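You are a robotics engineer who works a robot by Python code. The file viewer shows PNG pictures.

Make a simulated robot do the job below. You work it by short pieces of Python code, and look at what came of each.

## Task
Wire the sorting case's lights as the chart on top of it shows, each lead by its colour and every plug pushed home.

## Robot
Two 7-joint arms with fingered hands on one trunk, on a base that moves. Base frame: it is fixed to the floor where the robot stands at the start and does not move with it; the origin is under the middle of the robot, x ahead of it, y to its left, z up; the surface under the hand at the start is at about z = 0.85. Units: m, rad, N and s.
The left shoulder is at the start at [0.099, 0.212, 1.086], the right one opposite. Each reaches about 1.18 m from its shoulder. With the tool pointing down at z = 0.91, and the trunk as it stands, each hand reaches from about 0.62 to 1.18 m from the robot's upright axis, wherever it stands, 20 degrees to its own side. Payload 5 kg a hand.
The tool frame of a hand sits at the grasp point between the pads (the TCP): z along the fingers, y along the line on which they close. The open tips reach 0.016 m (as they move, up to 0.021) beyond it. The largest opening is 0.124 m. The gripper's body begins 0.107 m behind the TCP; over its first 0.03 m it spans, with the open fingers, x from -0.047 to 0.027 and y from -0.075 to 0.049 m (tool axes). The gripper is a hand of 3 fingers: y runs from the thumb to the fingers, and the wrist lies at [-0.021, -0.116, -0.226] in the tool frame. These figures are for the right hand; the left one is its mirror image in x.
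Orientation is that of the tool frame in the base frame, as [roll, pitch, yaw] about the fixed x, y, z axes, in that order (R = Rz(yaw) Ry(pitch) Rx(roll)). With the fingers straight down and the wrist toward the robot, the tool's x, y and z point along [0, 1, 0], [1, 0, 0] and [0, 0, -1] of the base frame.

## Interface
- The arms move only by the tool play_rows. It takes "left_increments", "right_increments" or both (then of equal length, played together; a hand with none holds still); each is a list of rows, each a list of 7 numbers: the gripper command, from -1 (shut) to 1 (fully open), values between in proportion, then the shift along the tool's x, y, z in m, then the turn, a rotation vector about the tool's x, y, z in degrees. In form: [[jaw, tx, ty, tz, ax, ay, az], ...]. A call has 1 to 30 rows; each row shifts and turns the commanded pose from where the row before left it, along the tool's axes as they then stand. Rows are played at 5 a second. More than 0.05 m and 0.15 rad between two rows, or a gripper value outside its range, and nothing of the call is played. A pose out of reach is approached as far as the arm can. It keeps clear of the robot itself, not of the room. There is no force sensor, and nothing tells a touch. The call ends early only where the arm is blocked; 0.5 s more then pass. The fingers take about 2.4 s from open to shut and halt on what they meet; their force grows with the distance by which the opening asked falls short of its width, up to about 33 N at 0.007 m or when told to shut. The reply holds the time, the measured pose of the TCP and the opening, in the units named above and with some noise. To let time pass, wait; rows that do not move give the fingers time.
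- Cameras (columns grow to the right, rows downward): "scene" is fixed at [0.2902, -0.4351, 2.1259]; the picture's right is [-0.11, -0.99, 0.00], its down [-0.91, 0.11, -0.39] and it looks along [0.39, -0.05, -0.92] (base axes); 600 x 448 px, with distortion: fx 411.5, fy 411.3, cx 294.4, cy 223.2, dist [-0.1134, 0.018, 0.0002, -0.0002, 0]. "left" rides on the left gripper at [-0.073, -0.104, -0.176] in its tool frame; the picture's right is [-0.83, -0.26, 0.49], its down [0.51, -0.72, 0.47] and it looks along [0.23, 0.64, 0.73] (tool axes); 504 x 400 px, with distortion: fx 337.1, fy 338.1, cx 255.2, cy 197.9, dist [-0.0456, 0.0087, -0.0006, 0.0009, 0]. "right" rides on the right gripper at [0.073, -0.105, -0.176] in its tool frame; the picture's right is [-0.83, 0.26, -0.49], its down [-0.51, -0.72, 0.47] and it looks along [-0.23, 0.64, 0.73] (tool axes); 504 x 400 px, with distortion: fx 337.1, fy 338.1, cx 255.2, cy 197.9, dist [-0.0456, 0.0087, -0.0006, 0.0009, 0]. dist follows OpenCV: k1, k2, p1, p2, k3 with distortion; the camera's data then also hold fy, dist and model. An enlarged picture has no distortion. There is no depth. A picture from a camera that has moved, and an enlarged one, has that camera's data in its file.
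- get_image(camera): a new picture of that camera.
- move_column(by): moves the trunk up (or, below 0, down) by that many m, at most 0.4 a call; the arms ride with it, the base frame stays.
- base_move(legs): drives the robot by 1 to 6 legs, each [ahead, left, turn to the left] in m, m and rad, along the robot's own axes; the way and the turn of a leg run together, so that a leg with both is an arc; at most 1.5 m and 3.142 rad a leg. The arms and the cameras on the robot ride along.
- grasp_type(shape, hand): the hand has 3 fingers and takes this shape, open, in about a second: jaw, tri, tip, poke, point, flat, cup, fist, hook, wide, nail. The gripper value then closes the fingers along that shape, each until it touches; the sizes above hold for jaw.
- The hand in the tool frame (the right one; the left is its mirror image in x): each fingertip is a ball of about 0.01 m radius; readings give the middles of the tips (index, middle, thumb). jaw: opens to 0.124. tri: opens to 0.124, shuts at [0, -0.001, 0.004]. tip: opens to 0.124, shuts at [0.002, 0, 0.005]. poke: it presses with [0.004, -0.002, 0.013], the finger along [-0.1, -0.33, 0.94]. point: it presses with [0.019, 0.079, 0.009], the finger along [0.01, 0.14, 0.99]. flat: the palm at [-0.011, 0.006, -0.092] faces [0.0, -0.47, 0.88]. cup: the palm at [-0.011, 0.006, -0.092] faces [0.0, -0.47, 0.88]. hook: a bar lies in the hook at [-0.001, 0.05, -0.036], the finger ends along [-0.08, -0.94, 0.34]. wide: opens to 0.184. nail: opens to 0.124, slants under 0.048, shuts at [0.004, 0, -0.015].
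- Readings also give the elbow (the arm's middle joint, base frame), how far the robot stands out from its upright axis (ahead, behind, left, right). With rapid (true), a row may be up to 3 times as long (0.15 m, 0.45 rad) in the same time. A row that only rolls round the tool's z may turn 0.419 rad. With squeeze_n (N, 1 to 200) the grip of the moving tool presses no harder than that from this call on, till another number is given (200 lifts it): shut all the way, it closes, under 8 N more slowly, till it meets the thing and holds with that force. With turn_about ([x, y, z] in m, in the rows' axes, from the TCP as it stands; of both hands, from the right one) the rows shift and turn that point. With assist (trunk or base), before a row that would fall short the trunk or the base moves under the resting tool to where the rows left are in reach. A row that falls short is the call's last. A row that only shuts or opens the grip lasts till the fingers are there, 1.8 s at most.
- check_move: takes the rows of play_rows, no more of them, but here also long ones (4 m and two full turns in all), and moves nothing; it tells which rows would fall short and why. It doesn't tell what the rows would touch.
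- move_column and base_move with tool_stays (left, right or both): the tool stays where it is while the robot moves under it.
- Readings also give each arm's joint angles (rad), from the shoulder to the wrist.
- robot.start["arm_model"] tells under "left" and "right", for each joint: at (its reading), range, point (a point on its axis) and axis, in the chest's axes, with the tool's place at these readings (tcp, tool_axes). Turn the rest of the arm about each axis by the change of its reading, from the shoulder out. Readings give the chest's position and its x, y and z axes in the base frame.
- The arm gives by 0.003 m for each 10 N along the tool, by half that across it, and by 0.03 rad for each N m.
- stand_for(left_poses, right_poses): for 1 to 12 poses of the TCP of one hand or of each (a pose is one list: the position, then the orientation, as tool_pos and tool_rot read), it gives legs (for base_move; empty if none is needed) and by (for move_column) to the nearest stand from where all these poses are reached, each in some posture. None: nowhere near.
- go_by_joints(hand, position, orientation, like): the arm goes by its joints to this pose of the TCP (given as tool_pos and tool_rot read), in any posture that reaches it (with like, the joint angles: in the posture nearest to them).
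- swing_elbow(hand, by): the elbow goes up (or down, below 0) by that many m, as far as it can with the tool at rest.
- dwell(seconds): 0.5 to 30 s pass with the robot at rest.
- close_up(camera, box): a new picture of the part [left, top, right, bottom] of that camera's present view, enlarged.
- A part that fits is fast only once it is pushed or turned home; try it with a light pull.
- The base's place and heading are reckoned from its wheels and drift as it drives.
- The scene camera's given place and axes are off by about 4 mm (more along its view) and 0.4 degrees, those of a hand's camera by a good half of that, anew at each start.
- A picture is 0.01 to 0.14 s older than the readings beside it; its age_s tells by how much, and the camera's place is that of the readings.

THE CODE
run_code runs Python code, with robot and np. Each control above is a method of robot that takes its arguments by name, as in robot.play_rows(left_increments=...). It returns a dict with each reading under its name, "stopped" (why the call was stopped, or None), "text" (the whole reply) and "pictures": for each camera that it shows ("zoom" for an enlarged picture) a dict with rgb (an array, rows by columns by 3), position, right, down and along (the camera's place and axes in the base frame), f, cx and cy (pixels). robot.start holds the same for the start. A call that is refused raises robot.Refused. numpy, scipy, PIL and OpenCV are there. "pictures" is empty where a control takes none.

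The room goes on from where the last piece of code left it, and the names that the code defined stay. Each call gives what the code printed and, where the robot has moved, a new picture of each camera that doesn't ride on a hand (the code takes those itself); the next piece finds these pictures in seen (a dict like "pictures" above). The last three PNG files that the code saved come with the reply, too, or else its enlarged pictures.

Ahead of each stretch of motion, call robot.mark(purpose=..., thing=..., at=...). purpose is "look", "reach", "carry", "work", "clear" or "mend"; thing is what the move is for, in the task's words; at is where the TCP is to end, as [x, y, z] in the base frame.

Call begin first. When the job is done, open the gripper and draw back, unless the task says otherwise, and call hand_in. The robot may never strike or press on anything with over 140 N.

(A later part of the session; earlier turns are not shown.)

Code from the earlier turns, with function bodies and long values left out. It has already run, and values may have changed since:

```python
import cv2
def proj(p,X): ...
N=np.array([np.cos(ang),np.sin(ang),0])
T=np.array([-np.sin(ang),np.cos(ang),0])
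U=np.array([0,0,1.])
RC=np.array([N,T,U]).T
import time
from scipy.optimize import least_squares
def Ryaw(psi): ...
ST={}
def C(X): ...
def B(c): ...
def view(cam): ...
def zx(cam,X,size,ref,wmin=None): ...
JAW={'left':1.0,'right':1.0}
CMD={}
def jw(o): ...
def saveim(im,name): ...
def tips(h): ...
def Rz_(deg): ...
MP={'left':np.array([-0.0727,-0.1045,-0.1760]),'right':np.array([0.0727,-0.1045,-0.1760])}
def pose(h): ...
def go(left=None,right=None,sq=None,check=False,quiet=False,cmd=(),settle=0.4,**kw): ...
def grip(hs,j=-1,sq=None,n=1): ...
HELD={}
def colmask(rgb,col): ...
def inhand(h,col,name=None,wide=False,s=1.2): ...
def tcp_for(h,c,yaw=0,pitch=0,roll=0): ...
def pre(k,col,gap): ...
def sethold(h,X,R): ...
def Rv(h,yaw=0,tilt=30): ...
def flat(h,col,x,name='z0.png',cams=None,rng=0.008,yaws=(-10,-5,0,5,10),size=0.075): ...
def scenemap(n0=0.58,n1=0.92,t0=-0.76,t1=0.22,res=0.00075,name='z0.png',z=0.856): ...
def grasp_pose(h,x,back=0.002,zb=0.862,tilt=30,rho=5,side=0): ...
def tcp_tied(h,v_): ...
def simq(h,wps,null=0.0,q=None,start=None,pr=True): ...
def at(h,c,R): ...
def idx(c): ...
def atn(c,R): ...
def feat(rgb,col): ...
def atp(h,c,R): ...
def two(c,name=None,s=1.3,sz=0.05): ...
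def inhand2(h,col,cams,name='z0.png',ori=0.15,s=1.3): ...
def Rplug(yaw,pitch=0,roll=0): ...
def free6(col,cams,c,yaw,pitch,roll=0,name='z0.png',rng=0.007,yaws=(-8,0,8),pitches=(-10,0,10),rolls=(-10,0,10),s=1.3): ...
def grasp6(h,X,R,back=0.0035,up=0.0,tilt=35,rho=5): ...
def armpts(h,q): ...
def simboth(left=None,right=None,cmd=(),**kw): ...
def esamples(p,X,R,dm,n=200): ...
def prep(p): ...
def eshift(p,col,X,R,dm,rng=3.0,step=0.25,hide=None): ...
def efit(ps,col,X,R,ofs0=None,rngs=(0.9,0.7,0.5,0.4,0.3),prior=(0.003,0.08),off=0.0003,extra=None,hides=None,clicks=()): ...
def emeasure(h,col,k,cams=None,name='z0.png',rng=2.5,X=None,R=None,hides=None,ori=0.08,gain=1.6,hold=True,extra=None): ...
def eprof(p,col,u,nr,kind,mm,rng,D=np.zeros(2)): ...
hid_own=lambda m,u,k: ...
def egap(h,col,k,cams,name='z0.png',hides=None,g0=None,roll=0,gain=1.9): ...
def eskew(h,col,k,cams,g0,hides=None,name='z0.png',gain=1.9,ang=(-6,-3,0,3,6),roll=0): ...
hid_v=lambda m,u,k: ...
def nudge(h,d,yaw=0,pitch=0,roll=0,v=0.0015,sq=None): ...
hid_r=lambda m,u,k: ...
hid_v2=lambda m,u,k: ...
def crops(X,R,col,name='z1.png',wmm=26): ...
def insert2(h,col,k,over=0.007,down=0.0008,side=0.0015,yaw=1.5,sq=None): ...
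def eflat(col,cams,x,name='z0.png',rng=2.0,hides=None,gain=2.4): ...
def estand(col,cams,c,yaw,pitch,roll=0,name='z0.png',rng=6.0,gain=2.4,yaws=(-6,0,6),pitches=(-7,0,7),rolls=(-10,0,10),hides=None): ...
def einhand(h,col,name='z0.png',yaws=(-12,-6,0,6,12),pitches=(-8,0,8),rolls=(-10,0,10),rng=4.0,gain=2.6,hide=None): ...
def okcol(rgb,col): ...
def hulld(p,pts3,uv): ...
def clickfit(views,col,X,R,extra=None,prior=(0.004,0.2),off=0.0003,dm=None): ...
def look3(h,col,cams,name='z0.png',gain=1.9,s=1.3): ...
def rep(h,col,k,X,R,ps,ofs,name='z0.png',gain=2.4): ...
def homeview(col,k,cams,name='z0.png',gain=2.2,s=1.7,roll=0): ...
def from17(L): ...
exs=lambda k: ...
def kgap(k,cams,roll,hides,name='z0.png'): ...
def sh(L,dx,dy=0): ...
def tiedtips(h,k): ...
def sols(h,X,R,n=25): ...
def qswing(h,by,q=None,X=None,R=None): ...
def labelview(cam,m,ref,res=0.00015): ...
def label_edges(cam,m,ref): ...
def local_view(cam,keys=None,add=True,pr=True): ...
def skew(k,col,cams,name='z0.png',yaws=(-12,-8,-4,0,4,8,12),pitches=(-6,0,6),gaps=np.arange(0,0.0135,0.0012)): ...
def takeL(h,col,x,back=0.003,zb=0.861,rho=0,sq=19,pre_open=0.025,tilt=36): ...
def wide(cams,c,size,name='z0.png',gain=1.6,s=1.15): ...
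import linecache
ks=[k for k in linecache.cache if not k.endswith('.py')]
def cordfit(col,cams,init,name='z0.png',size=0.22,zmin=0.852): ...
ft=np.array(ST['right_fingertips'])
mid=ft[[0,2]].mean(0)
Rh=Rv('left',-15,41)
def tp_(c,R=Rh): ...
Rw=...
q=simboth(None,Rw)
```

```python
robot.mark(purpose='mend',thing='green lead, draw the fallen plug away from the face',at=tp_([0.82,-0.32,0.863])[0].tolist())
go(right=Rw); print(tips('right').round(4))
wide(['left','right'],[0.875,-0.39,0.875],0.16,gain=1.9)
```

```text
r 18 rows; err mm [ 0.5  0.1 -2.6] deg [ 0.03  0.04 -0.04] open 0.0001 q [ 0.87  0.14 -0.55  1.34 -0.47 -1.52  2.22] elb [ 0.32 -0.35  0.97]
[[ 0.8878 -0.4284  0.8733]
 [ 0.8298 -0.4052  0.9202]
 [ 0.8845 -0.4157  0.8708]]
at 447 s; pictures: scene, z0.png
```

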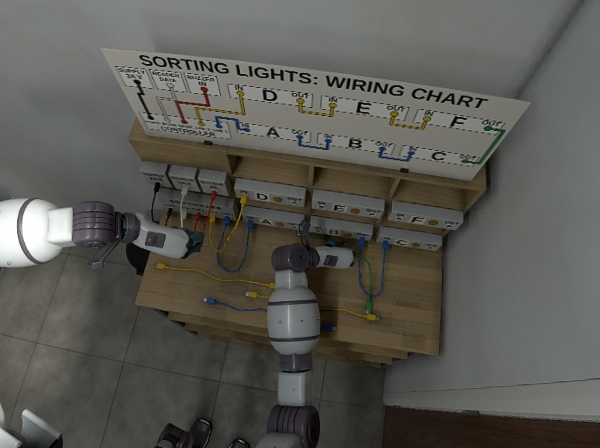

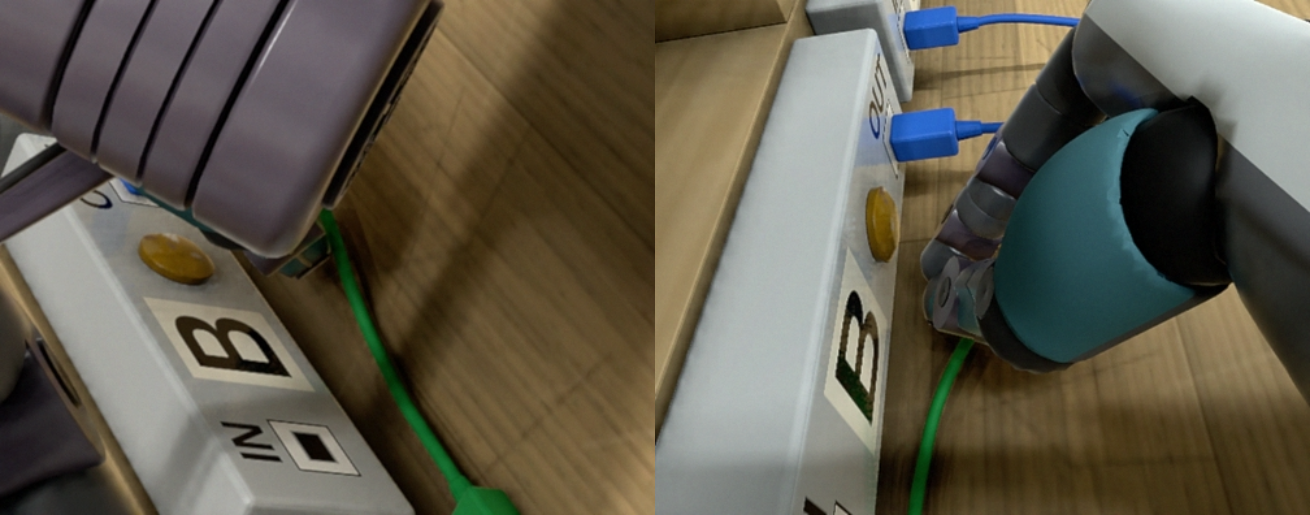

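```python
ft=np.array(ST['right_fingertips']); mid=ft[[0,2]].mean(0)
Rw=[tp_([0.882,-0.41,0.865])+(None,0.008),tp_([0.868,-0.375,0.8635],Rv('left',-8,40))+(None,0.012),tp_([0.848,-0.345,0.8635],Rv('left',0,39))+(None,0.012)]
go(right=Rw); print(tips('right').round(4))
wide(['left','right'],[0.865,-0.33,0.865],0.16,gain=1.9)
```

```text
r 10 rows; err mm [-0.2 -0.5  2.3] deg [-0.21 -0.3  -0.04] open 0.0001 q [ 0.77  0.22 -0.64  1.57 -0.37 -1.49  2.09] elb [ 0.27 -0.37  0.95]
[[ 0.8511 -0.3513  0.8669]
 [ 0.7904 -0.3436  0.9156]
 [ 0.8445 -0.3398  0.8646]]
at 454 s; pictures: scene, z0.png
```

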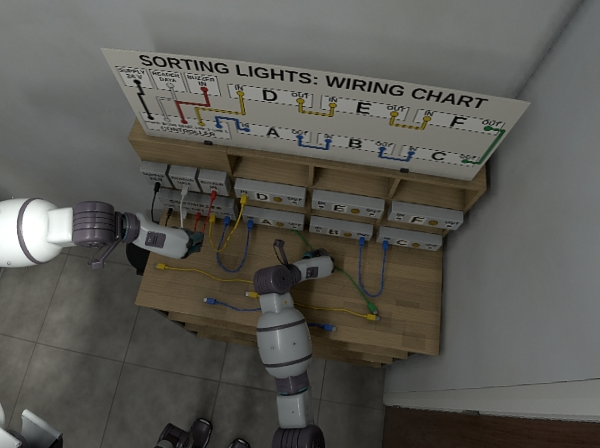

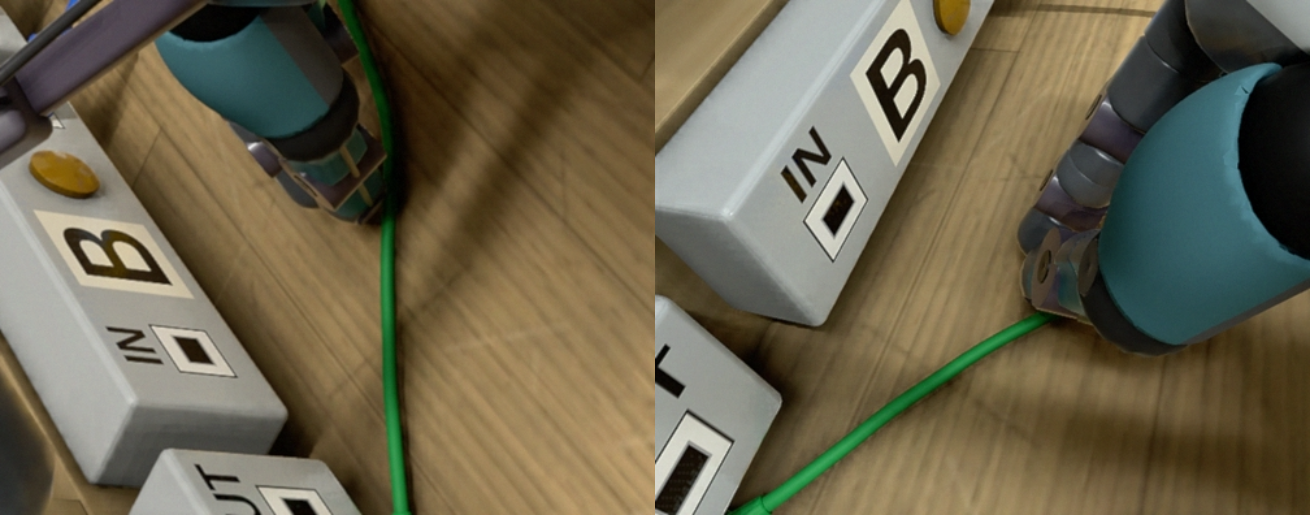

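```python
scenemap(n0=0.6,n1=0.95,t0=-0.76,t1=-0.1,res=0.0005,name='z0.png')
wide(['left','right','scene'],[0.9,-0.25,0.86],0.13,gain=1.9,name='z1.png',s=0.85)
```

```text
at 459 s; pictures: z0.png, z1.png
```

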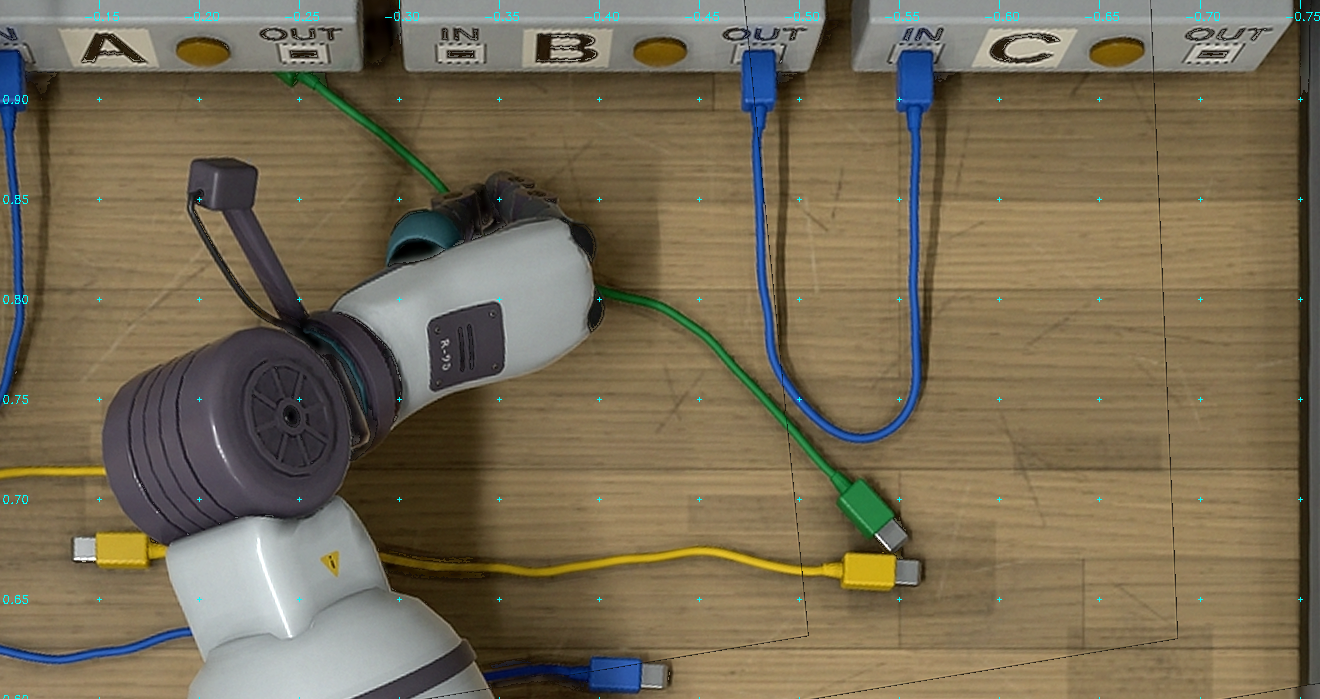

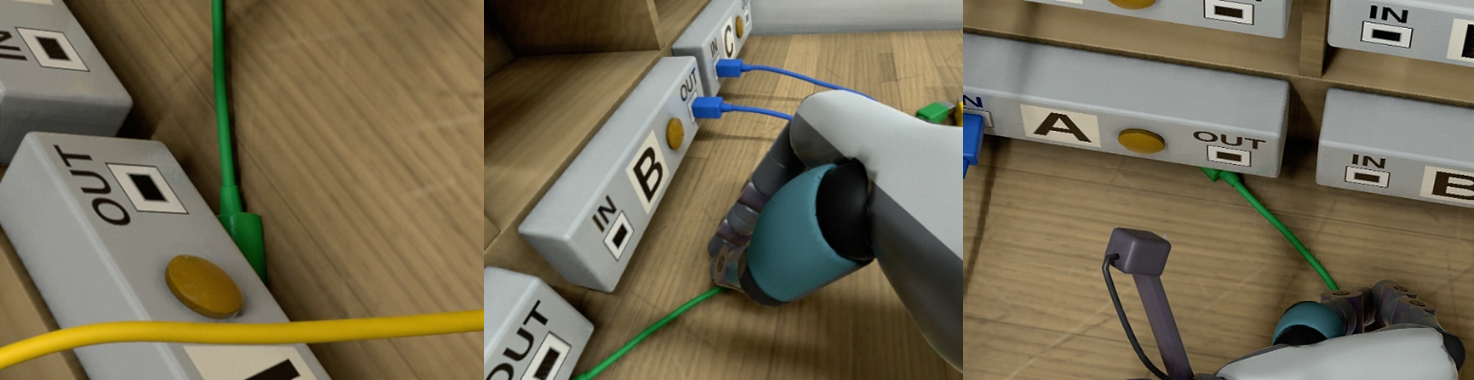

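```python
from scipy.optimize import minimize
class Rod:
    # nodes from A's nose tip to B's nose tip; units: cord weight per m = 1
    def __init__(s,pts,EI=4e-3,mp=0.36,mu=0.6):
        from scipy.interpolate import CubicSpline
        s.l=np.r_[0.026,0.022,np.full(16,0.330/16),0.022,0.026]; S=np.r_[0,np.cumsum(s.l)]; pts=np.array(pts,float)
        d=np.r_[0,np.cumsum(np.linalg.norm(np.diff(pts,axis=0),axis=1))]; s.x=CubicSpline(d/d[-1]*S[-1],pts)(S)
        s.m=np.r_[0,s.l]/2+np.r_[s.l,0]/2; s.m[[0,-1]]=0.1*mp; s.m[[1,-2]]=0.8*mp; s.m[[2,-3]]+=0.1*mp
        s.kb=EI/((s.l[1:]+s.l[:-1])/2); s.kb[[0,-1]]*=30; s.mu=mu; s.zf=np.full(len(S),0.852); s.zf[[0,1,-2,-1]]=0.8565; s.Nn=s.m.copy()
    def floor(s,x):
        f=s.zf.copy(); f[x[:,0]<0.578]=0.3
        return f
    def step(s,fix,it=2):
        x0=s.x.copy(); ks=3e3; kc=2e3
        for _ in range(it):
            fl=s.floor(s.x)
            def E(v):
                x=v.reshape(-1,3)/100; e=np.diff(x,axis=0); L=np.linalg.norm(e,axis=1); t=e/L[:,None]; g=np.zeros_like(x)
                En=0.5*ks*((L-s.l)**2).sum(); ge=ks*(L-s.l)[:,None]*t
                c=(t[1:]*t[:-1]).sum(1); En+=(s.kb*(1-c)).sum()
                ge[1:]-=s.kb[:,None]*(t[:-1]-c[:,None]*t[1:])/L[1:,None]; ge[:-1]-=s.kb[:,None]*(t[1:]-c[:,None]*t[:-1])/L[:-1,None]
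                g[1:]+=ge; g[:-1]-=ge; En+=(s.m*x[:,2]).sum(); g[:,2]+=s.m
                p=np.maximum(fl-x[:,2],0); En+=0.5*kc*(p**2).sum(); g[:,2]-=kc*p
                d=(x-x0)[:,:2]; r=np.sqrt((d**2).sum(1)+2e-4**2); En+=(s.mu*s.Nn*r).sum(); g[:,:2]+=(s.mu*s.Nn/r)[:,None]*d
                for i,c_ in fix.items(): En+=0.5*ks*((x[i]-c_)**2).sum(); g[i]+=ks*(x[i]-c_)
                return En*1e3,g.ravel()*10
            s.x=minimize(E,s.x.ravel()*100,jac=True,method='L-BFGS-B',options=dict(maxiter=500,maxcor=30,ftol=1e-13)).x.reshape(-1,3)/100
            s.Nn=0.5*s.Nn+0.5*kc*np.maximum(fl-s.x[:,2],0)
    def ends(s):
        o=[]
        for a,b in((1,0),(-2,-1)):
            d=s.x[b]-s.x[a]; o.append((s.x[a].round(3).tolist(),round(np.degrees(np.arctan2(d[1],d[0]))),round(np.degrees(np.arcsin(-d[2]/np.linalg.norm(d))))))
        return o
    def carry(s,wps,ds=0.012,end=0):
        a,b,c3=(1,0,2) if end==0 else (-2,-1,-3)
        e=s.ends()[end]; cur=np.r_[s.x[a],e[1],e[2]]; H=[]
        for w in wps:
            w=np.array(w,float); n=int(max(np.linalg.norm(w[:3]-cur[:3])/ds,np.abs(w[3:]-cur[3:]).max()/6))+1
            for u in np.arange(1,n+1)/n:
                c=cur+(w-cur)*u; y,p=np.radians(c[3:]); d=np.array([np.cos(y)*np.cos(p),np.sin(y)*np.cos(p),-np.sin(p)])
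                s.step({a:c[:3],b:c[:3]+0.026*d,c3:c[:3]-0.022*d})
            cur=w; H.append(s.x.copy())
        return H
def plotrods(Hs,name='z0.png'):
    ims=[]
    for H in Hs:
        im=np.full((400,600,3),255,np.uint8); f=lambda c:(int((-0.16-c[1])*1000),int((0.94-c[0])*1000))
        cv2.rectangle(im,f([0.9065,0]),f([0.578,-0.755]),(0,0,0),1)
        cv2.polylines(im,[np.array([f(c) for c in([0.9,-0.475],[0.77,-0.48],[0.725,-0.52],[0.77,-0.555],[0.9,-0.551])])],False,(0,0,255),2)
        cv2.line(im,f([0.67,-0.16]),f([0.664,-0.56]),(220,200,0),2); cv2.line(im,f([0.63,-0.16]),f([0.612,-0.43]),(0,0,255),2)
        for i,x in enumerate(H):
            g=int(200*(1-(i+1)/len(H))); cv2.polylines(im,[np.array([f(c) for c in x])],False,(g,160,g),2); cv2.line(im,f(x[-1]),f(x[-2]),(255,0,0),5)
        ims.append(im)
    rows=[np.hstack(ims[i:i+2]+[np.full_like(ims[0],255)]*(2-len(ims[i:i+2]))) for i in range(0,len(ims),2)]; saveim(np.vstack(rows),name)
t0=time.time()
r0=Rod([[0.935,-0.214,0.857],[0.905,-0.257,0.855],[0.835,-0.34,0.852],[0.80,-0.42,0.852],[0.745,-0.49,0.852],[0.677,-0.549,0.857]]); r0.step({},4); print(r0.ends(),r0.x[7],r0.x[8])
import copy
r1=copy.deepcopy(r0); c0=r1.x[7].copy(); H=[r1.x.copy()]
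for u in np.linspace(0,1,9)[1:]: r1.step({7:c0+u*np.array([-0.095,0.03,0.001])})
H.append(r1.x.copy()); r1.step({},3); H.append(r1.x.copy()); print(r1.ends(),time.time()-t0); plotrods([H])
```

```text
[([0.922, -0.236, 0.856], 54, -3), ([0.696, -0.533, 0.856], -132, -3)] [ 0.849  -0.3375  0.852 ] [ 0.8373 -0.3544  0.852 ]
[([0.859, -0.237, 0.856], 32, -3), ([0.69, -0.543, 0.856], -92, -3)] 2.7837212085723877
at 459 s; pictures: z0.png
```

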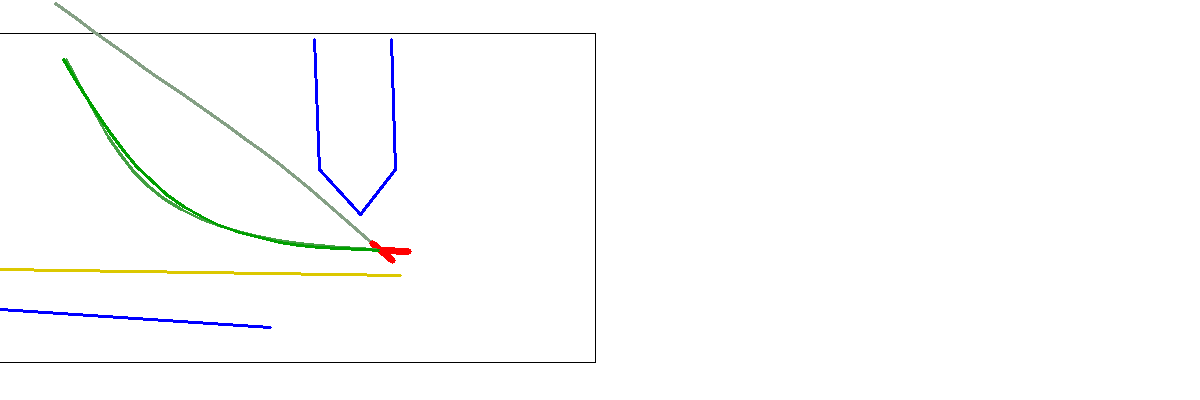

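```python
fin=[0.893,-0.695,0.896,0,0]
paths={'low':[[0.84,-0.25,0.93,25,0],[0.84,-0.45,0.95,10,0],[0.85,-0.62,0.94,0,0],fin],
'mid':[[0.85,-0.22,0.98,25,-5],[0.855,-0.40,1.05,10,-5],[0.855,-0.60,1.02,0,0],[0.86,-0.69,0.93,0,0],fin],
'midleft':[[0.85,-0.17,0.96,35,-5],[0.85,-0.19,1.02,30,-5],[0.855,-0.40,1.05,0,-5],[0.855,-0.60,1.02,-5,0],[0.86,-0.69,0.93,0,0],fin],
'high':[[0.85,-0.24,1.02,25,-10],[0.855,-0.33,1.12,10,-15],[0.855,-0.50,1.12,0,-15],[0.855,-0.65,1.03,0,0],fin]}
Hs=[]
for k,w in paths.items():
    r=copy.deepcopy(r1); H=r.carry(w); Hs.append(H); print(k,r.ends(),'zmax',r.x[:,2].max().round(3))
plotrods(Hs)
```

```text
low [([0.893, -0.695, 0.896], 0, 0), ([0.533, -0.654, 0.819], 171, 33)] zmax 0.896
mid [([0.893, -0.695, 0.896], 0, 0), ([0.599, -0.503, 0.856], 125, -4)] zmax 0.896
midleft [([0.893, -0.695, 0.896], 0, 0), ([0.641, -0.481, 0.856], 104, -4)] zmax 0.896
high [([0.893, -0.695, 0.896], 0, 0), ([0.609, -0.509, 0.856], 115, -4)] zmax 0.896
at 459 s; pictures: z0.png
```

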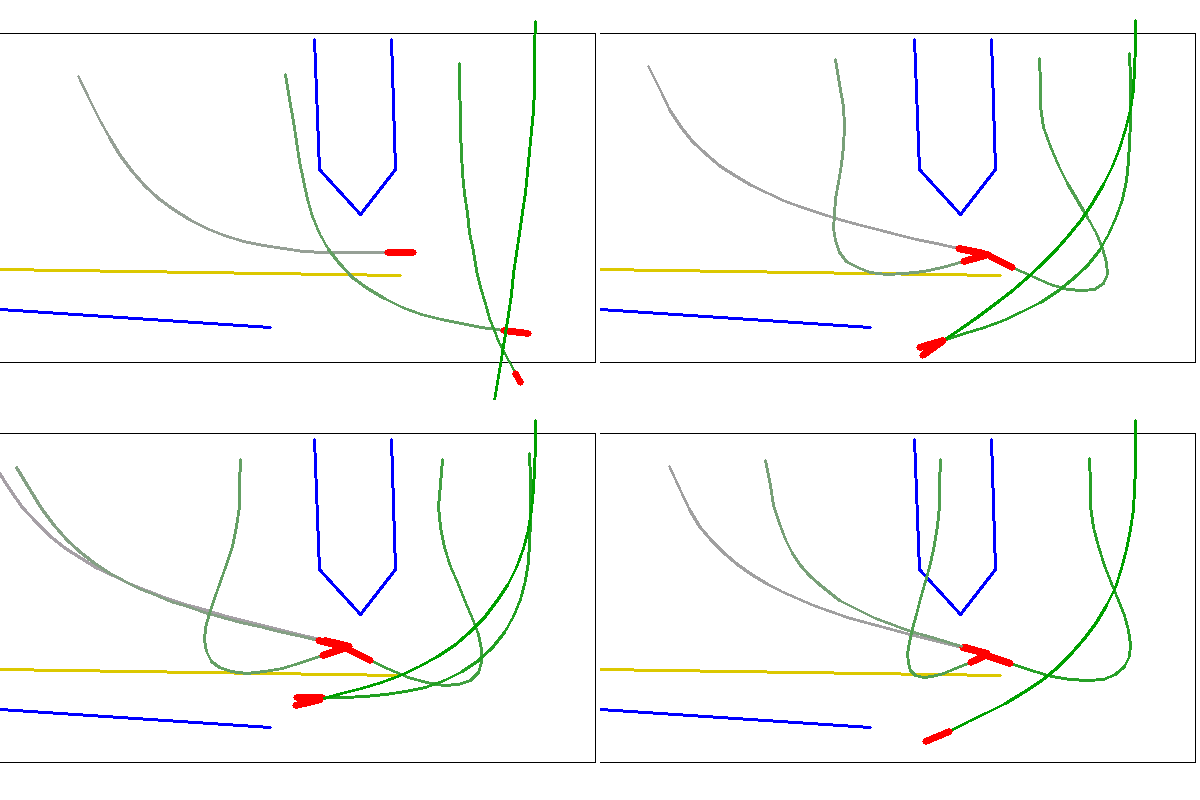

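```python
paths={'a':[[0.80,-0.20,0.93,50,0],[0.765,-0.13,0.98,65,-5],[0.83,-0.24,1.04,30,-5],[0.86,-0.42,1.05,0,-5],[0.86,-0.60,1.01,-5,0],[0.86,-0.69,0.93,0,0],fin],
'b':[[0.80,-0.20,0.93,50,0],[0.77,-0.14,1.03,65,-10],[0.83,-0.24,1.07,30,-10],[0.86,-0.42,1.08,0,-8],[0.86,-0.60,1.03,-5,0],[0.86,-0.69,0.93,0,0],fin],
'c':[[0.82,-0.20,0.93,45,0],[0.81,-0.17,1.07,50,-15],[0.84,-0.28,1.09,20,-12],[0.86,-0.45,1.08,0,-8],[0.86,-0.61,1.02,-5,0],[0.86,-0.69,0.93,0,0],fin],
'd':[[0.80,-0.20,0.93,50,0],[0.765,-0.13,0.98,65,-5],[0.84,-0.24,1.0,30,0],[0.86,-0.42,1.0,0,0],[0.86,-0.60,0.97,-5,0],[0.86,-0.69,0.92,0,0],fin]}
Hs=[]
for k,w in paths.items():
    r=copy.deepcopy(r1); H=[]; s=''
    for w_ in w: H+=r.carry([w_]); s+=str(r.ends()[1])
    Hs.append(H); print(k,s)
plotrods(Hs)
```

```text
a ([0.689, -0.543, 0.856], -99, 0)([0.693, -0.473, 0.859], -96, 6)([0.686, -0.477, 0.859], -82, 6)([0.68, -0.482, 0.86], -72, 9)([0.677, -0.53, 0.856], 66, 1)([0.636, -0.481, 0.856], 94, -5)([0.635, -0.48, 0.856], 108, -4)
b ([0.689, -0.543, 0.856], -99, 0)([0.695, -0.463, 0.863], -98, 15)([0.689, -0.465, 0.862], -84, 13)([0.682, -0.47, 0.866], -70, 24)([0.68, -0.516, 0.858], 69, 5)([0.654, -0.481, 0.856], 86, -5)([0.65, -0.478, 0.856], 100, -4)
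c ([0.69, -0.536, 0.856], -102, 0)([0.701, -0.458, 0.867], -102, 23)([0.691, -0.459, 0.864], -80, 18)([0.681, -0.469, 0.871], -51, 37)([0.684, -0.508, 0.856], 68, 1)([0.663, -0.479, 0.856], 82, -5)([0.658, -0.474, 0.856], 97, -4)
d ([0.689, -0.543, 0.856], -99, 0)([0.693, -0.473, 0.859], -96, 6)([0.684, -0.486, 0.856], -80, 0)([0.675, -0.501, 0.856], -68, 0)([0.67, -0.549, 0.856], 63, 0)([0.58, -0.477, 0.856], 126, 2)([0.592, -0.495, 0.856], 133, -2)
at 459 s; pictures: z0.png
```

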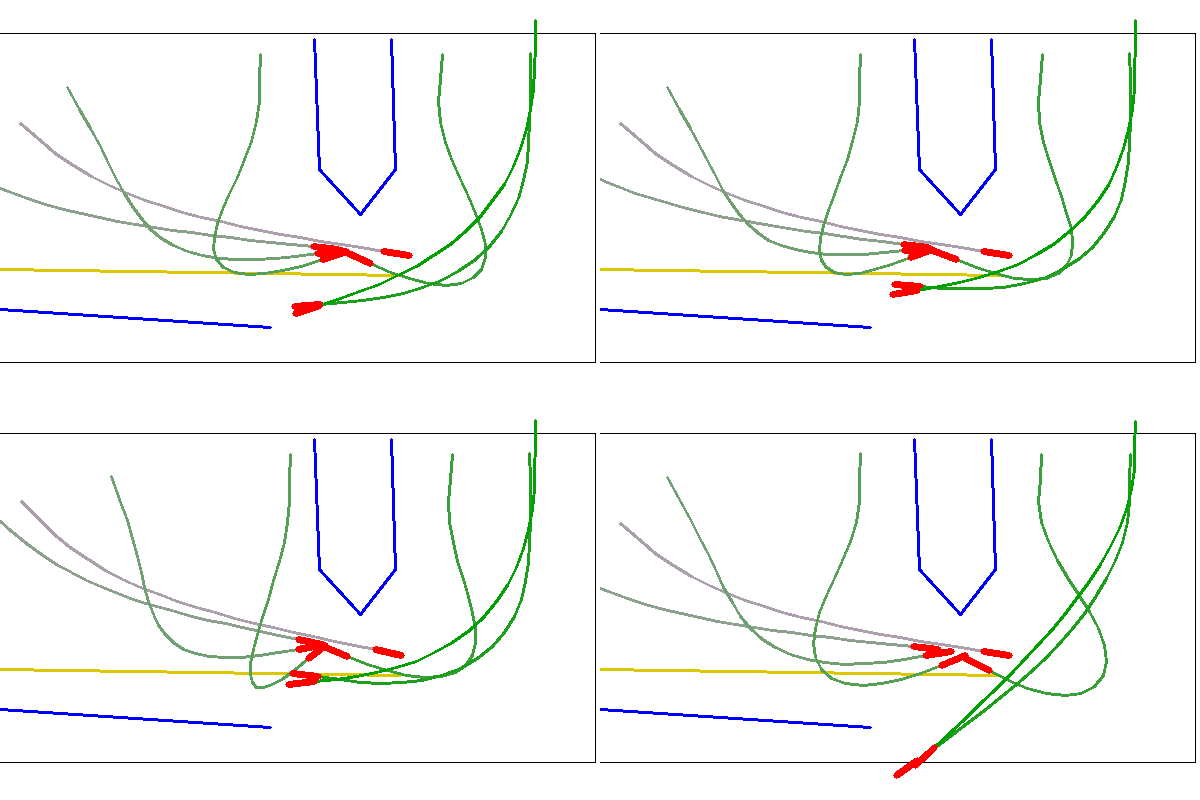

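```python
r1=copy.deepcopy(r0); c0=r1.x[7].copy()
for u in np.linspace(0,1,9)[1:]: r1.step({7:c0+u*np.array([-0.092,0.02,0.001])})
r1.step({},3); print(r1.ends())
paths={'a':[[0.83,-0.21,0.93,50,0],[0.82,-0.17,1.06,70,-15],[0.84,-0.30,1.08,80,-12],[0.84,-0.45,1.08,75,-8],[0.85,-0.60,1.04,40,0],[0.86,-0.68,0.95,5,0],fin],
'b':[[0.83,-0.21,0.93,50,0],[0.83,-0.17,1.09,70,-20],[0.84,-0.30,1.11,70,-20],[0.84,-0.45,1.11,60,-15],[0.85,-0.60,1.05,25,-5],[0.86,-0.68,0.95,0,0],fin],
'c':[[0.83,-0.21,0.93,50,0],[0.84,-0.19,1.11,50,-20],[0.85,-0.30,1.13,35,-20],[0.85,-0.45,1.12,20,-15],[0.86,-0.61,1.05,5,-5],[0.86,-0.69,0.94,0,0],fin],
'd':[[0.84,-0.24,0.93,50,0],[0.84,-0.26,1.04,80,-10],[0.84,-0.40,1.06,90,-10],[0.84,-0.52,1.06,80,-8],[0.85,-0.62,1.02,40,0],[0.86,-0.68,0.94,5,0],fin]}
Hs=[]
for k,w in paths.items():
    r=copy.deepcopy(r1); H=[]; s=''
    for w_ in w: H+=r.carry([w_]); s+=str(r.ends()[1])
    Hs.append(H); print(k,s)
plotrods(Hs)
```

```text
[([0.861, -0.246, 0.856], 31, -3), ([0.686, -0.549, 0.856], -93, -3)]
a ([0.687, -0.544, 0.856], -106, 0)([0.712, -0.469, 0.866], -110, 21)([0.723, -0.5, 0.862], -176, 13)([0.711, -0.523, 0.861], 126, 11)([0.693, -0.527, 0.856], 87, 1)([0.677, -0.51, 0.856], 73, -6)([0.65, -0.483, 0.856], 98, -4)
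b ([0.687, -0.544, 0.856], -106, 0)([0.721, -0.45, 0.868], -112, 27)([0.734, -0.477, 0.866], 174, 22)([0.716, -0.498, 0.865], 109, 20)([0.703, -0.499, 0.857], 79, 1)([0.695, -0.491, 0.856], 68, -6)([0.676, -0.469, 0.856], 89, -4)
c ([0.687, -0.544, 0.856], -106, 0)([0.715, -0.444, 0.87], -109, 33)([0.7, -0.446, 0.871], -73, 35)([0.696, -0.483, 0.874], 58, 45)([0.699, -0.491, 0.858], 75, 3)([0.694, -0.485, 0.856], 70, -6)([0.679, -0.469, 0.856], 88, -4)
d ([0.681, -0.557, 0.856], -102, -3)([0.693, -0.55, 0.864], -125, 18)([0.703, -0.575, 0.858], 175, 5)([0.693, -0.592, 0.857], 133, 2)([0.676, -0.598, 0.856], 94, 0)([0.586, -0.532, 0.856], 111, -5)([0.581, -0.529, 0.856], 130, -4)
at 459 s; pictures: z0.png
```

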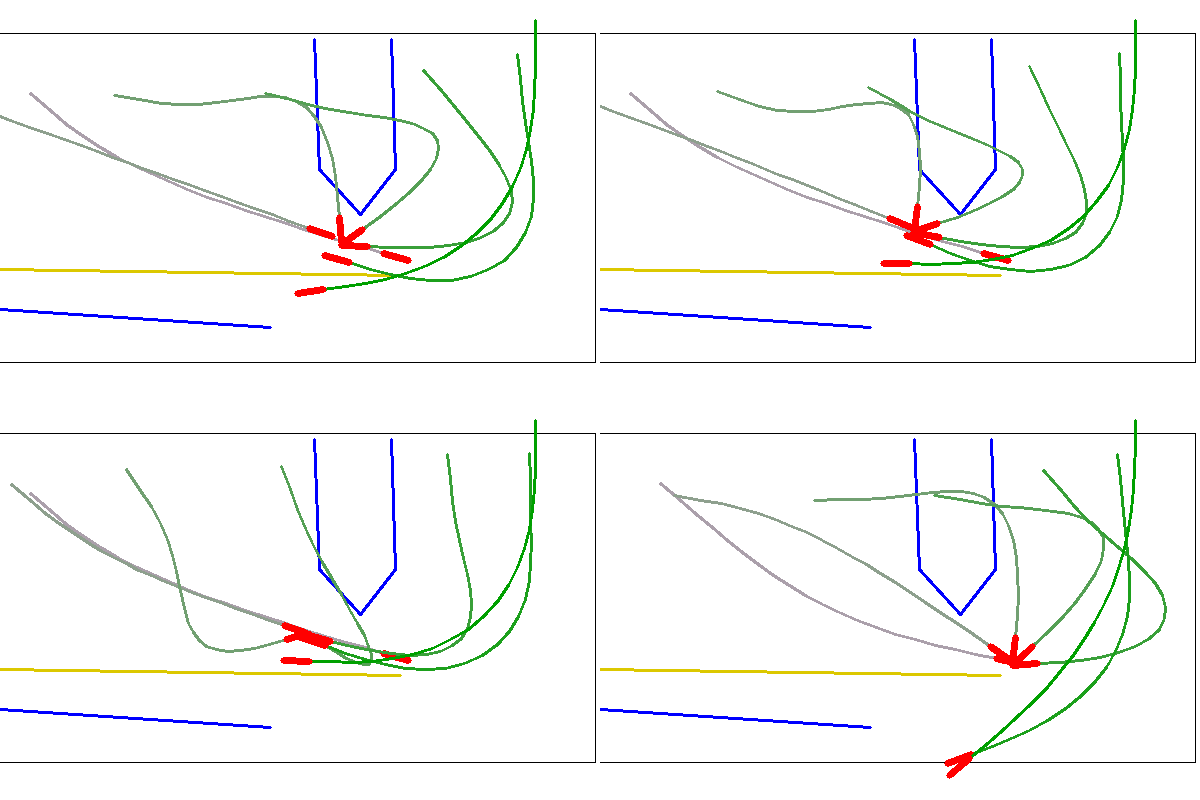

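```python
print(ST['right_fingertips'])
Xr,Rr=pose('right')
Rw=[(Xr-0.045*N+0.006*T-0.0012*U,Rr,None,0.014),(Xr-0.095*N+0.012*T-0.0012*U,Rz_(8)@Rr,None,0.014)]
go(right=Rw,sq=8); print(tips('right').round(4))
scenemap(n0=0.6,n1=0.95,t0=-0.76,t1=-0.1,res=0.0005,name='z0.png')
wide(['left','right'],[0.85,-0.26,0.86],0.15,gain=1.9,name='z1.png',s=0.85)
```

```text
[[0.0042, 0.0036, 0.005], [-0.0119, -0.0038, -0.0711], [-0.0023, -0.0079, 0.0026]]
r 9 rows; err mm [0.4 0.3 1.6] deg [ 0.43  0.25 -0.05] open 0.0001 q [ 0.61  0.37 -0.65  1.86 -0.3  -1.49  2.03] elb [ 0.18 -0.42  0.92]
[[ 0.7569 -0.338   0.8673]
 [ 0.696  -0.3392  0.9162]
 [ 0.7506 -0.3248  0.865 ]]
at 467 s; pictures: scene, z0.png, z1.png
```

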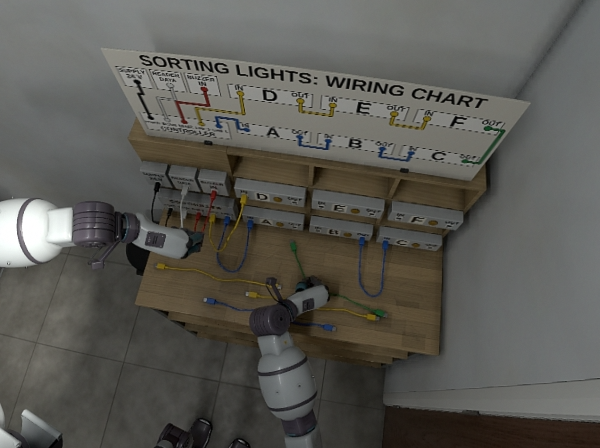

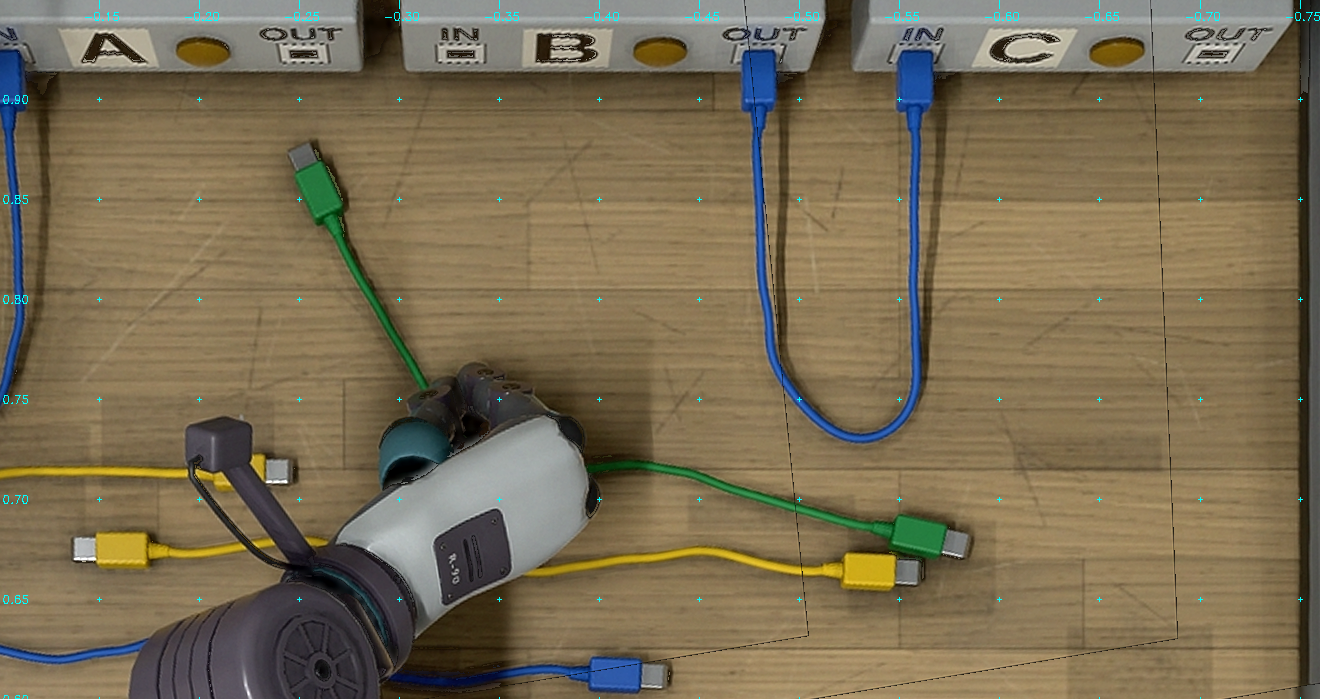

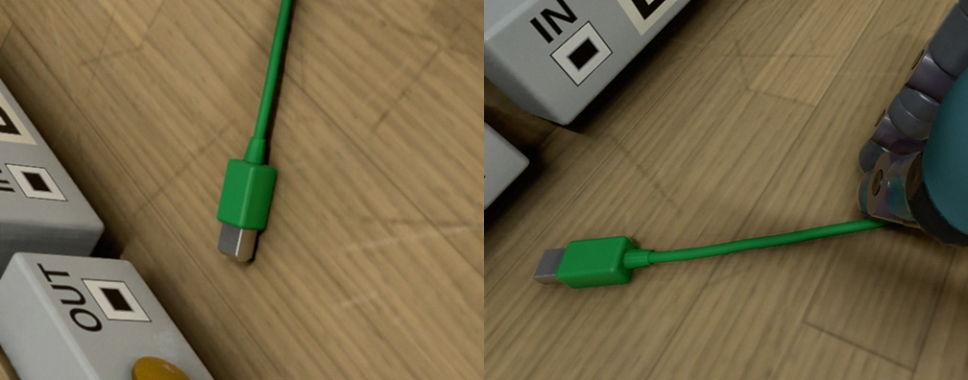

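```python
xgA=flat('right','g',np.array([0.853,-0.259,np.radians(23)]),cams=['right','scene'],name='z1.png')
gA=grasp_pose('left',np.r_[xgA[:2],xgA[2]+np.radians(3)],back=0.0035,zb=0.860,tilt=36,rho=0)
Xr,Rr=pose('right')
Rw=[(Xr+0.008*N+0.02*U,Rr,jw(0.0),0.012),(gA[0]+0.028*U-0.01*N,gA[1],jw(0.026),0.022)]
simboth(None,Rw)
robot.mark(purpose='mend',thing='green lead, take up the fallen plug',at=gA[0].tolist())
JAW['right']=-1
go(right=Rw,sq=17)
xgA=flat('right','g',xgA,cams=['right','left','scene'],name='z0.png'); print(tips('right').round(4))
```

```text
flat g [ 0.8524 -0.2599] 24.3 202 0.96
1: gap 0.194(9,12) wall 0.278  marg 0.51 q6 -1.49
2: gap 0.187(9,12) wall 0.279  marg 0.50 q6 -1.51
3: gap 0.185(9,12) wall 0.276  marg 0.51 q6 -1.50
4: gap 0.182(9,12) wall 0.271  marg 0.56 q6 -1.45
5: gap 0.173(9,12) wall 0.271  marg 0.60 q6 -1.41
6: gap 0.162(9,12) wall 0.277  marg 0.64 q6 -1.37
7: gap 0.152(9,12) wall 0.284  marg 0.67 q6 -1.34
8: gap 0.150(9,12) wall 0.287  marg 0.68 q6 -1.33
8: gap 0.150(9,12) wall 0.287  marg 0.68 q6 -1.33
r 8 rows; err mm [-1.  -0.9 -1.8] deg [-0.41 -0.1   0.19] open 0.0201 q [ 0.78  0.32 -0.72  1.71 -0.09 -1.32  1.78] elb [ 0.26 -0.41  0.96]
flat g [ 0.8519 -0.2585] 25.8 140 0.55
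[[ 0.8496 -0.2809  0.8868]
 [ 0.7963 -0.2801  0.9292]
 [ 0.828  -0.2429  0.8865]]
at 480 s; pictures: scene, z1.png
```

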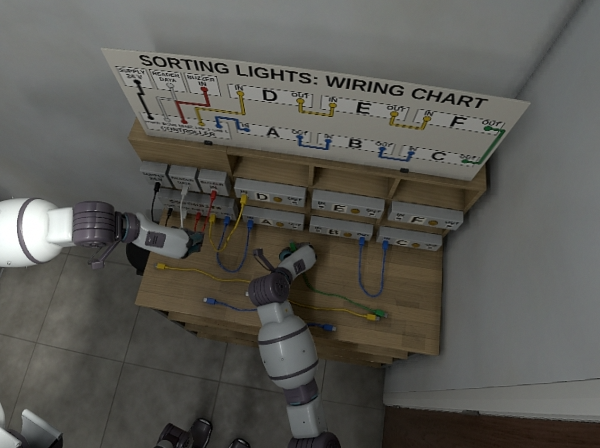

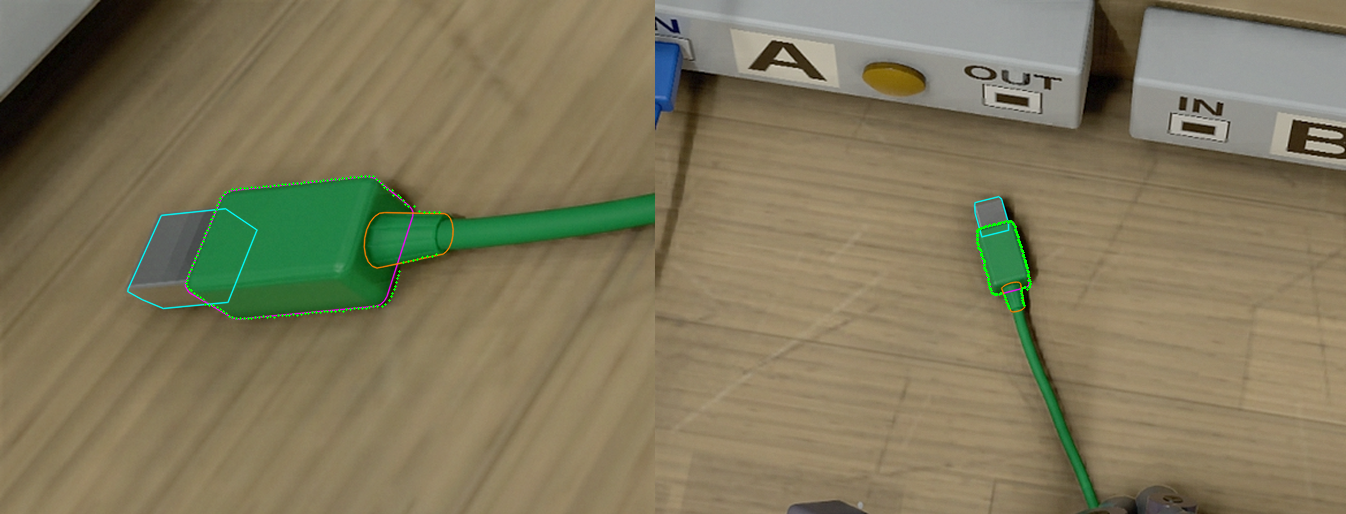

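```python
gA=grasp_pose('left',np.r_[0.8522,-0.2592,np.radians(27.5)],back=0.0035,zb=0.860,tilt=36,rho=0)
go(right=[(gA[0]+0.012*U,gA[1],jw(0.025),0.016),(gA[0]-0.0008*U,gA[1],jw(0.025),0.007)],cmd=('right',))
tp=tips('right')[[0,2]]; print(tp.round(4)); Rp=Ryaw(np.radians(25)); print(((B(tp[0])-B([0.8522,-0.2592,0.8568]))@Rp*1e3).round(1),((B(tp[1])-B([0.8522,-0.2592,0.8568]))@Rp*1e3).round(1))
wide(['left','right'],[0.85,-0.26,0.86],0.06,gain=1.9,name='z1.png')
```

```text
r 4 rows; err mm [0.5 0.1 2.8] deg [ 0.06 -0.35  0.24] open 0.0258 q [ 0.78  0.31 -0.74  1.65 -0.1  -1.26  1.8 ] elb [ 0.26 -0.41  0.95]
[[ 0.8614 -0.2804  0.8626]
 [ 0.8405 -0.2397  0.8646]]
[ -0.6 -23.1   5.8] [-2.3 22.6  7.8]
at 481 s; pictures: scene, z1.png
```

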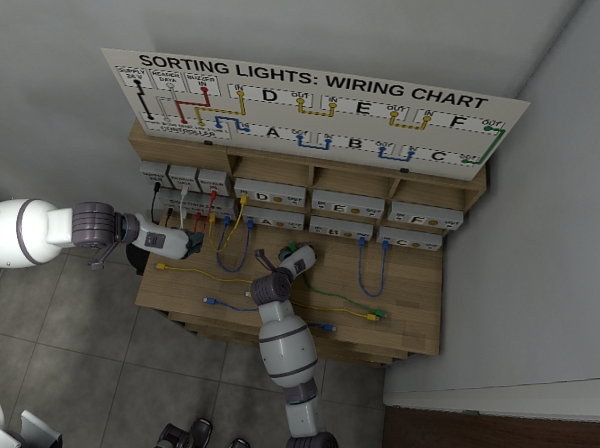

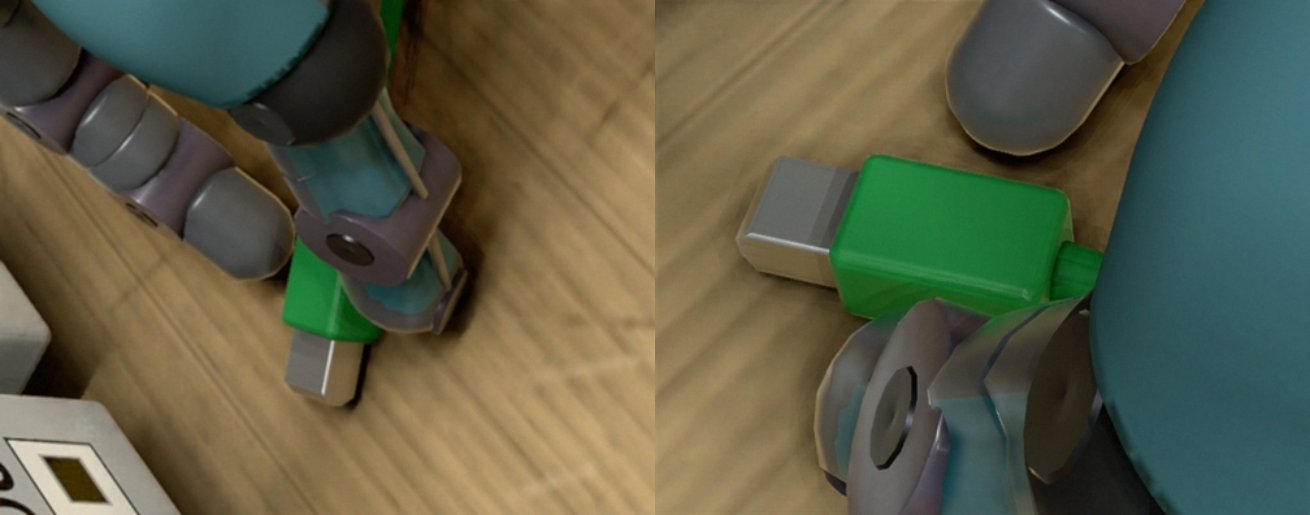

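```python
Xc,Rc=CMD['right']
go(right=[(Xc+0.0015*U-0.0015*Rp[:,0],Rc,jw(0.019))],cmd=('right',),ease=False,settle=0.0,quiet=True)
grip(['right'],sq=16); grip(['right'],sq=16); tp=tips('right')[[0,2]]; print(tp.round(4))
Xp=B([0.8522,-0.2592,0.8575]); Xp=Xp+Rp[:,1]*((B(tp.mean(0))-Xp)@Rp[:,1]); sethold('right',Xp,Rp)
X,R=inhand2('right','g',['right','left'],name='z0.png')
Xt,Rt=pose('right')
robot.mark(purpose='carry',thing='green plug to C OUT',at=tcp_for('right',pre('Cout','g',0.012))[0].tolist())
go(right=[(Xt+0.018*U-0.003*N,Rt,None,0.012),tcp_for('right',[0.83,-0.225,0.93],yaw=48)+(None,0.02)]); print(ST['right_fingertips'])
X,R=inhand2('right','g',['right','left'],name='z1.png')
```

```text
r open 0.0171 tips [0.0021, 0.0134, 0.004] [0.0028, -0.0169, 0.0036] dev [ 0.   1.9 -0.2]
r open 0.017 tips [0.0021, 0.0134, 0.004] [0.0028, -0.0169, 0.0036] dev [ 0.   1.9 -0.2]
[[ 0.8555 -0.2712  0.8622]
 [ 0.8417 -0.2442  0.8628]]
r plug [ 0.8508 -0.2567  0.8572] [-0.3  0.2 28.4] tips in plug [[-2.8, -15.0, 4.9], [-2.1, 15.3, 5.6]] {'n': [79, 67], 'inl': 123, 'off': array([-0.1, -0.2, -0.1, -0.2])}
r 6 rows; err mm [-0.6 -1.  -1.2] deg [-0.09  0.41 -0.34] open 0.0162 q [ 0.85  0.42 -0.74  1.79  0.22 -1.2   1.52] elb [ 0.26 -0.46  0.98]
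[[0.003, 0.0151, 0.0038], [-0.0126, -0.0022, -0.0714], [0.0003, -0.0176, 0.0026]]
r plug [ 0.8312 -0.2251  0.9259] [-2.  -1.1 51.6] tips in plug [[-5.1, -16.0, 7.9], [-5.3, 16.8, 8.6]] {'n': [88, 73], 'inl': 134, 'off': array([-0.2, -0.4, -0.8, -0.3])}
at 485 s; pictures: scene, z0.png, z1.png
```

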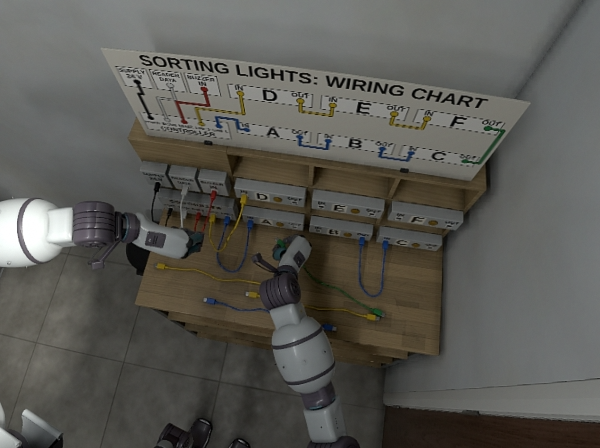

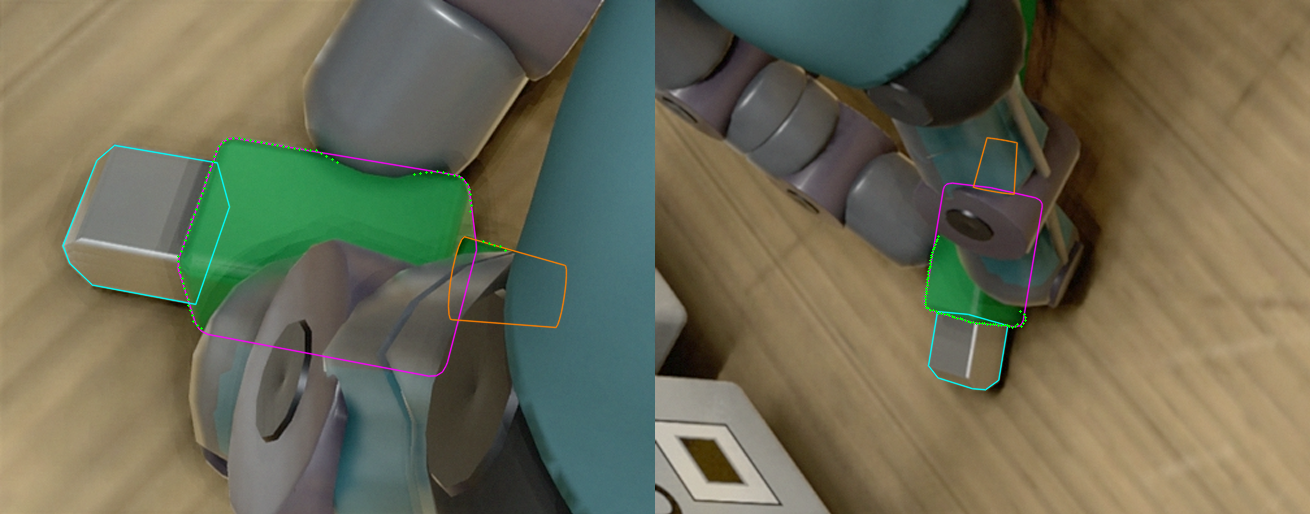

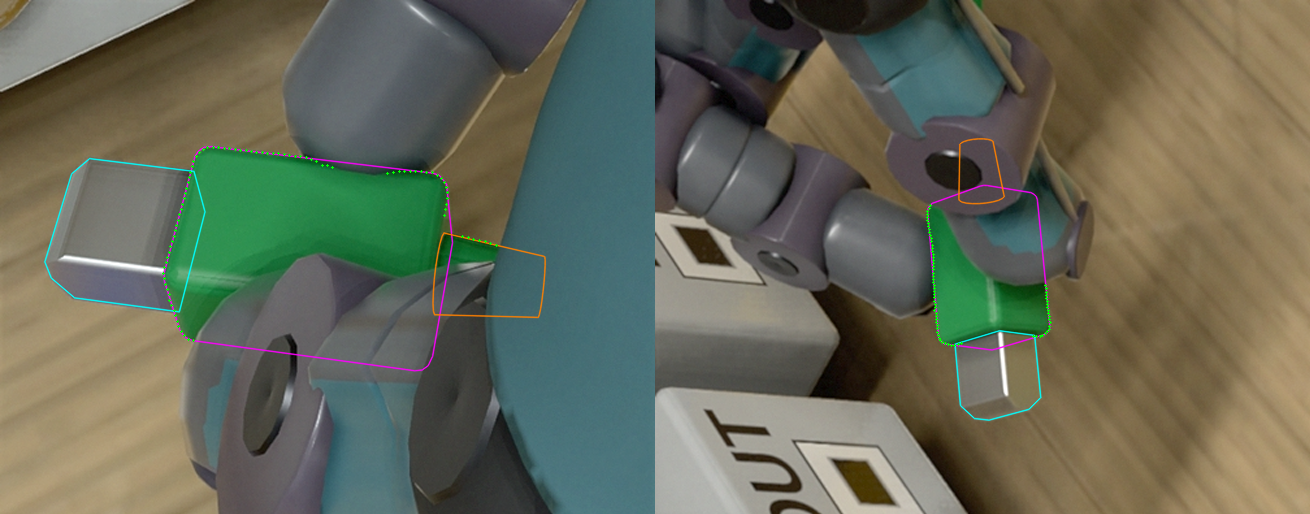

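```python
H0=HELD['right']
local_view('right',pr=True); local_view('left',pr=True)
X,R,p,im=inhand('right','g',name='z0.png'); print('tool frame',(HELD['right'][0]*1e3).round(1),(H0[0]*1e3).round(1))
HELD['right']=H0
r=robot.get_image(camera='left')
v=view('left'); Xt,Rt=pose('right'); p=zx('left',Xt,0.09,v); saveim(cv2.resize(np.clip(p['rgb']*1.8,0,255).astype(np.uint8),None,fx=1.8,fy=1.8),'z1.png')
```

```text
right tie Ain[-1.7  1.2] Aout[-1.7  0.9] Cin[-3.4  0.6] bad [] labels Al:-0.1 Ar:-0.1 At:0.0 Ab:0.1 shift [ 0.1  0.7 -1. ]
   left tie BZR[0.9 0.9] bad [] labels  shift [-0.4 -0.4 -0.3]
r plug [ 0.8302 -0.2261  0.9291] [-3.8 -0.  50.9] tips in plug [[-3.6, -16.2, 4.1], [-4.2, 16.6, 5.8]] {'n': 71, 'med': 0.034, 'sd': array([0.08, 0.14, 0.26, 0.43, 0.33, 0.16])}
tool frame [ 2.  -1.   9.5] [ 1.2 -1.  13. ]
at 485 s; pictures: z0.png, z1.png
```

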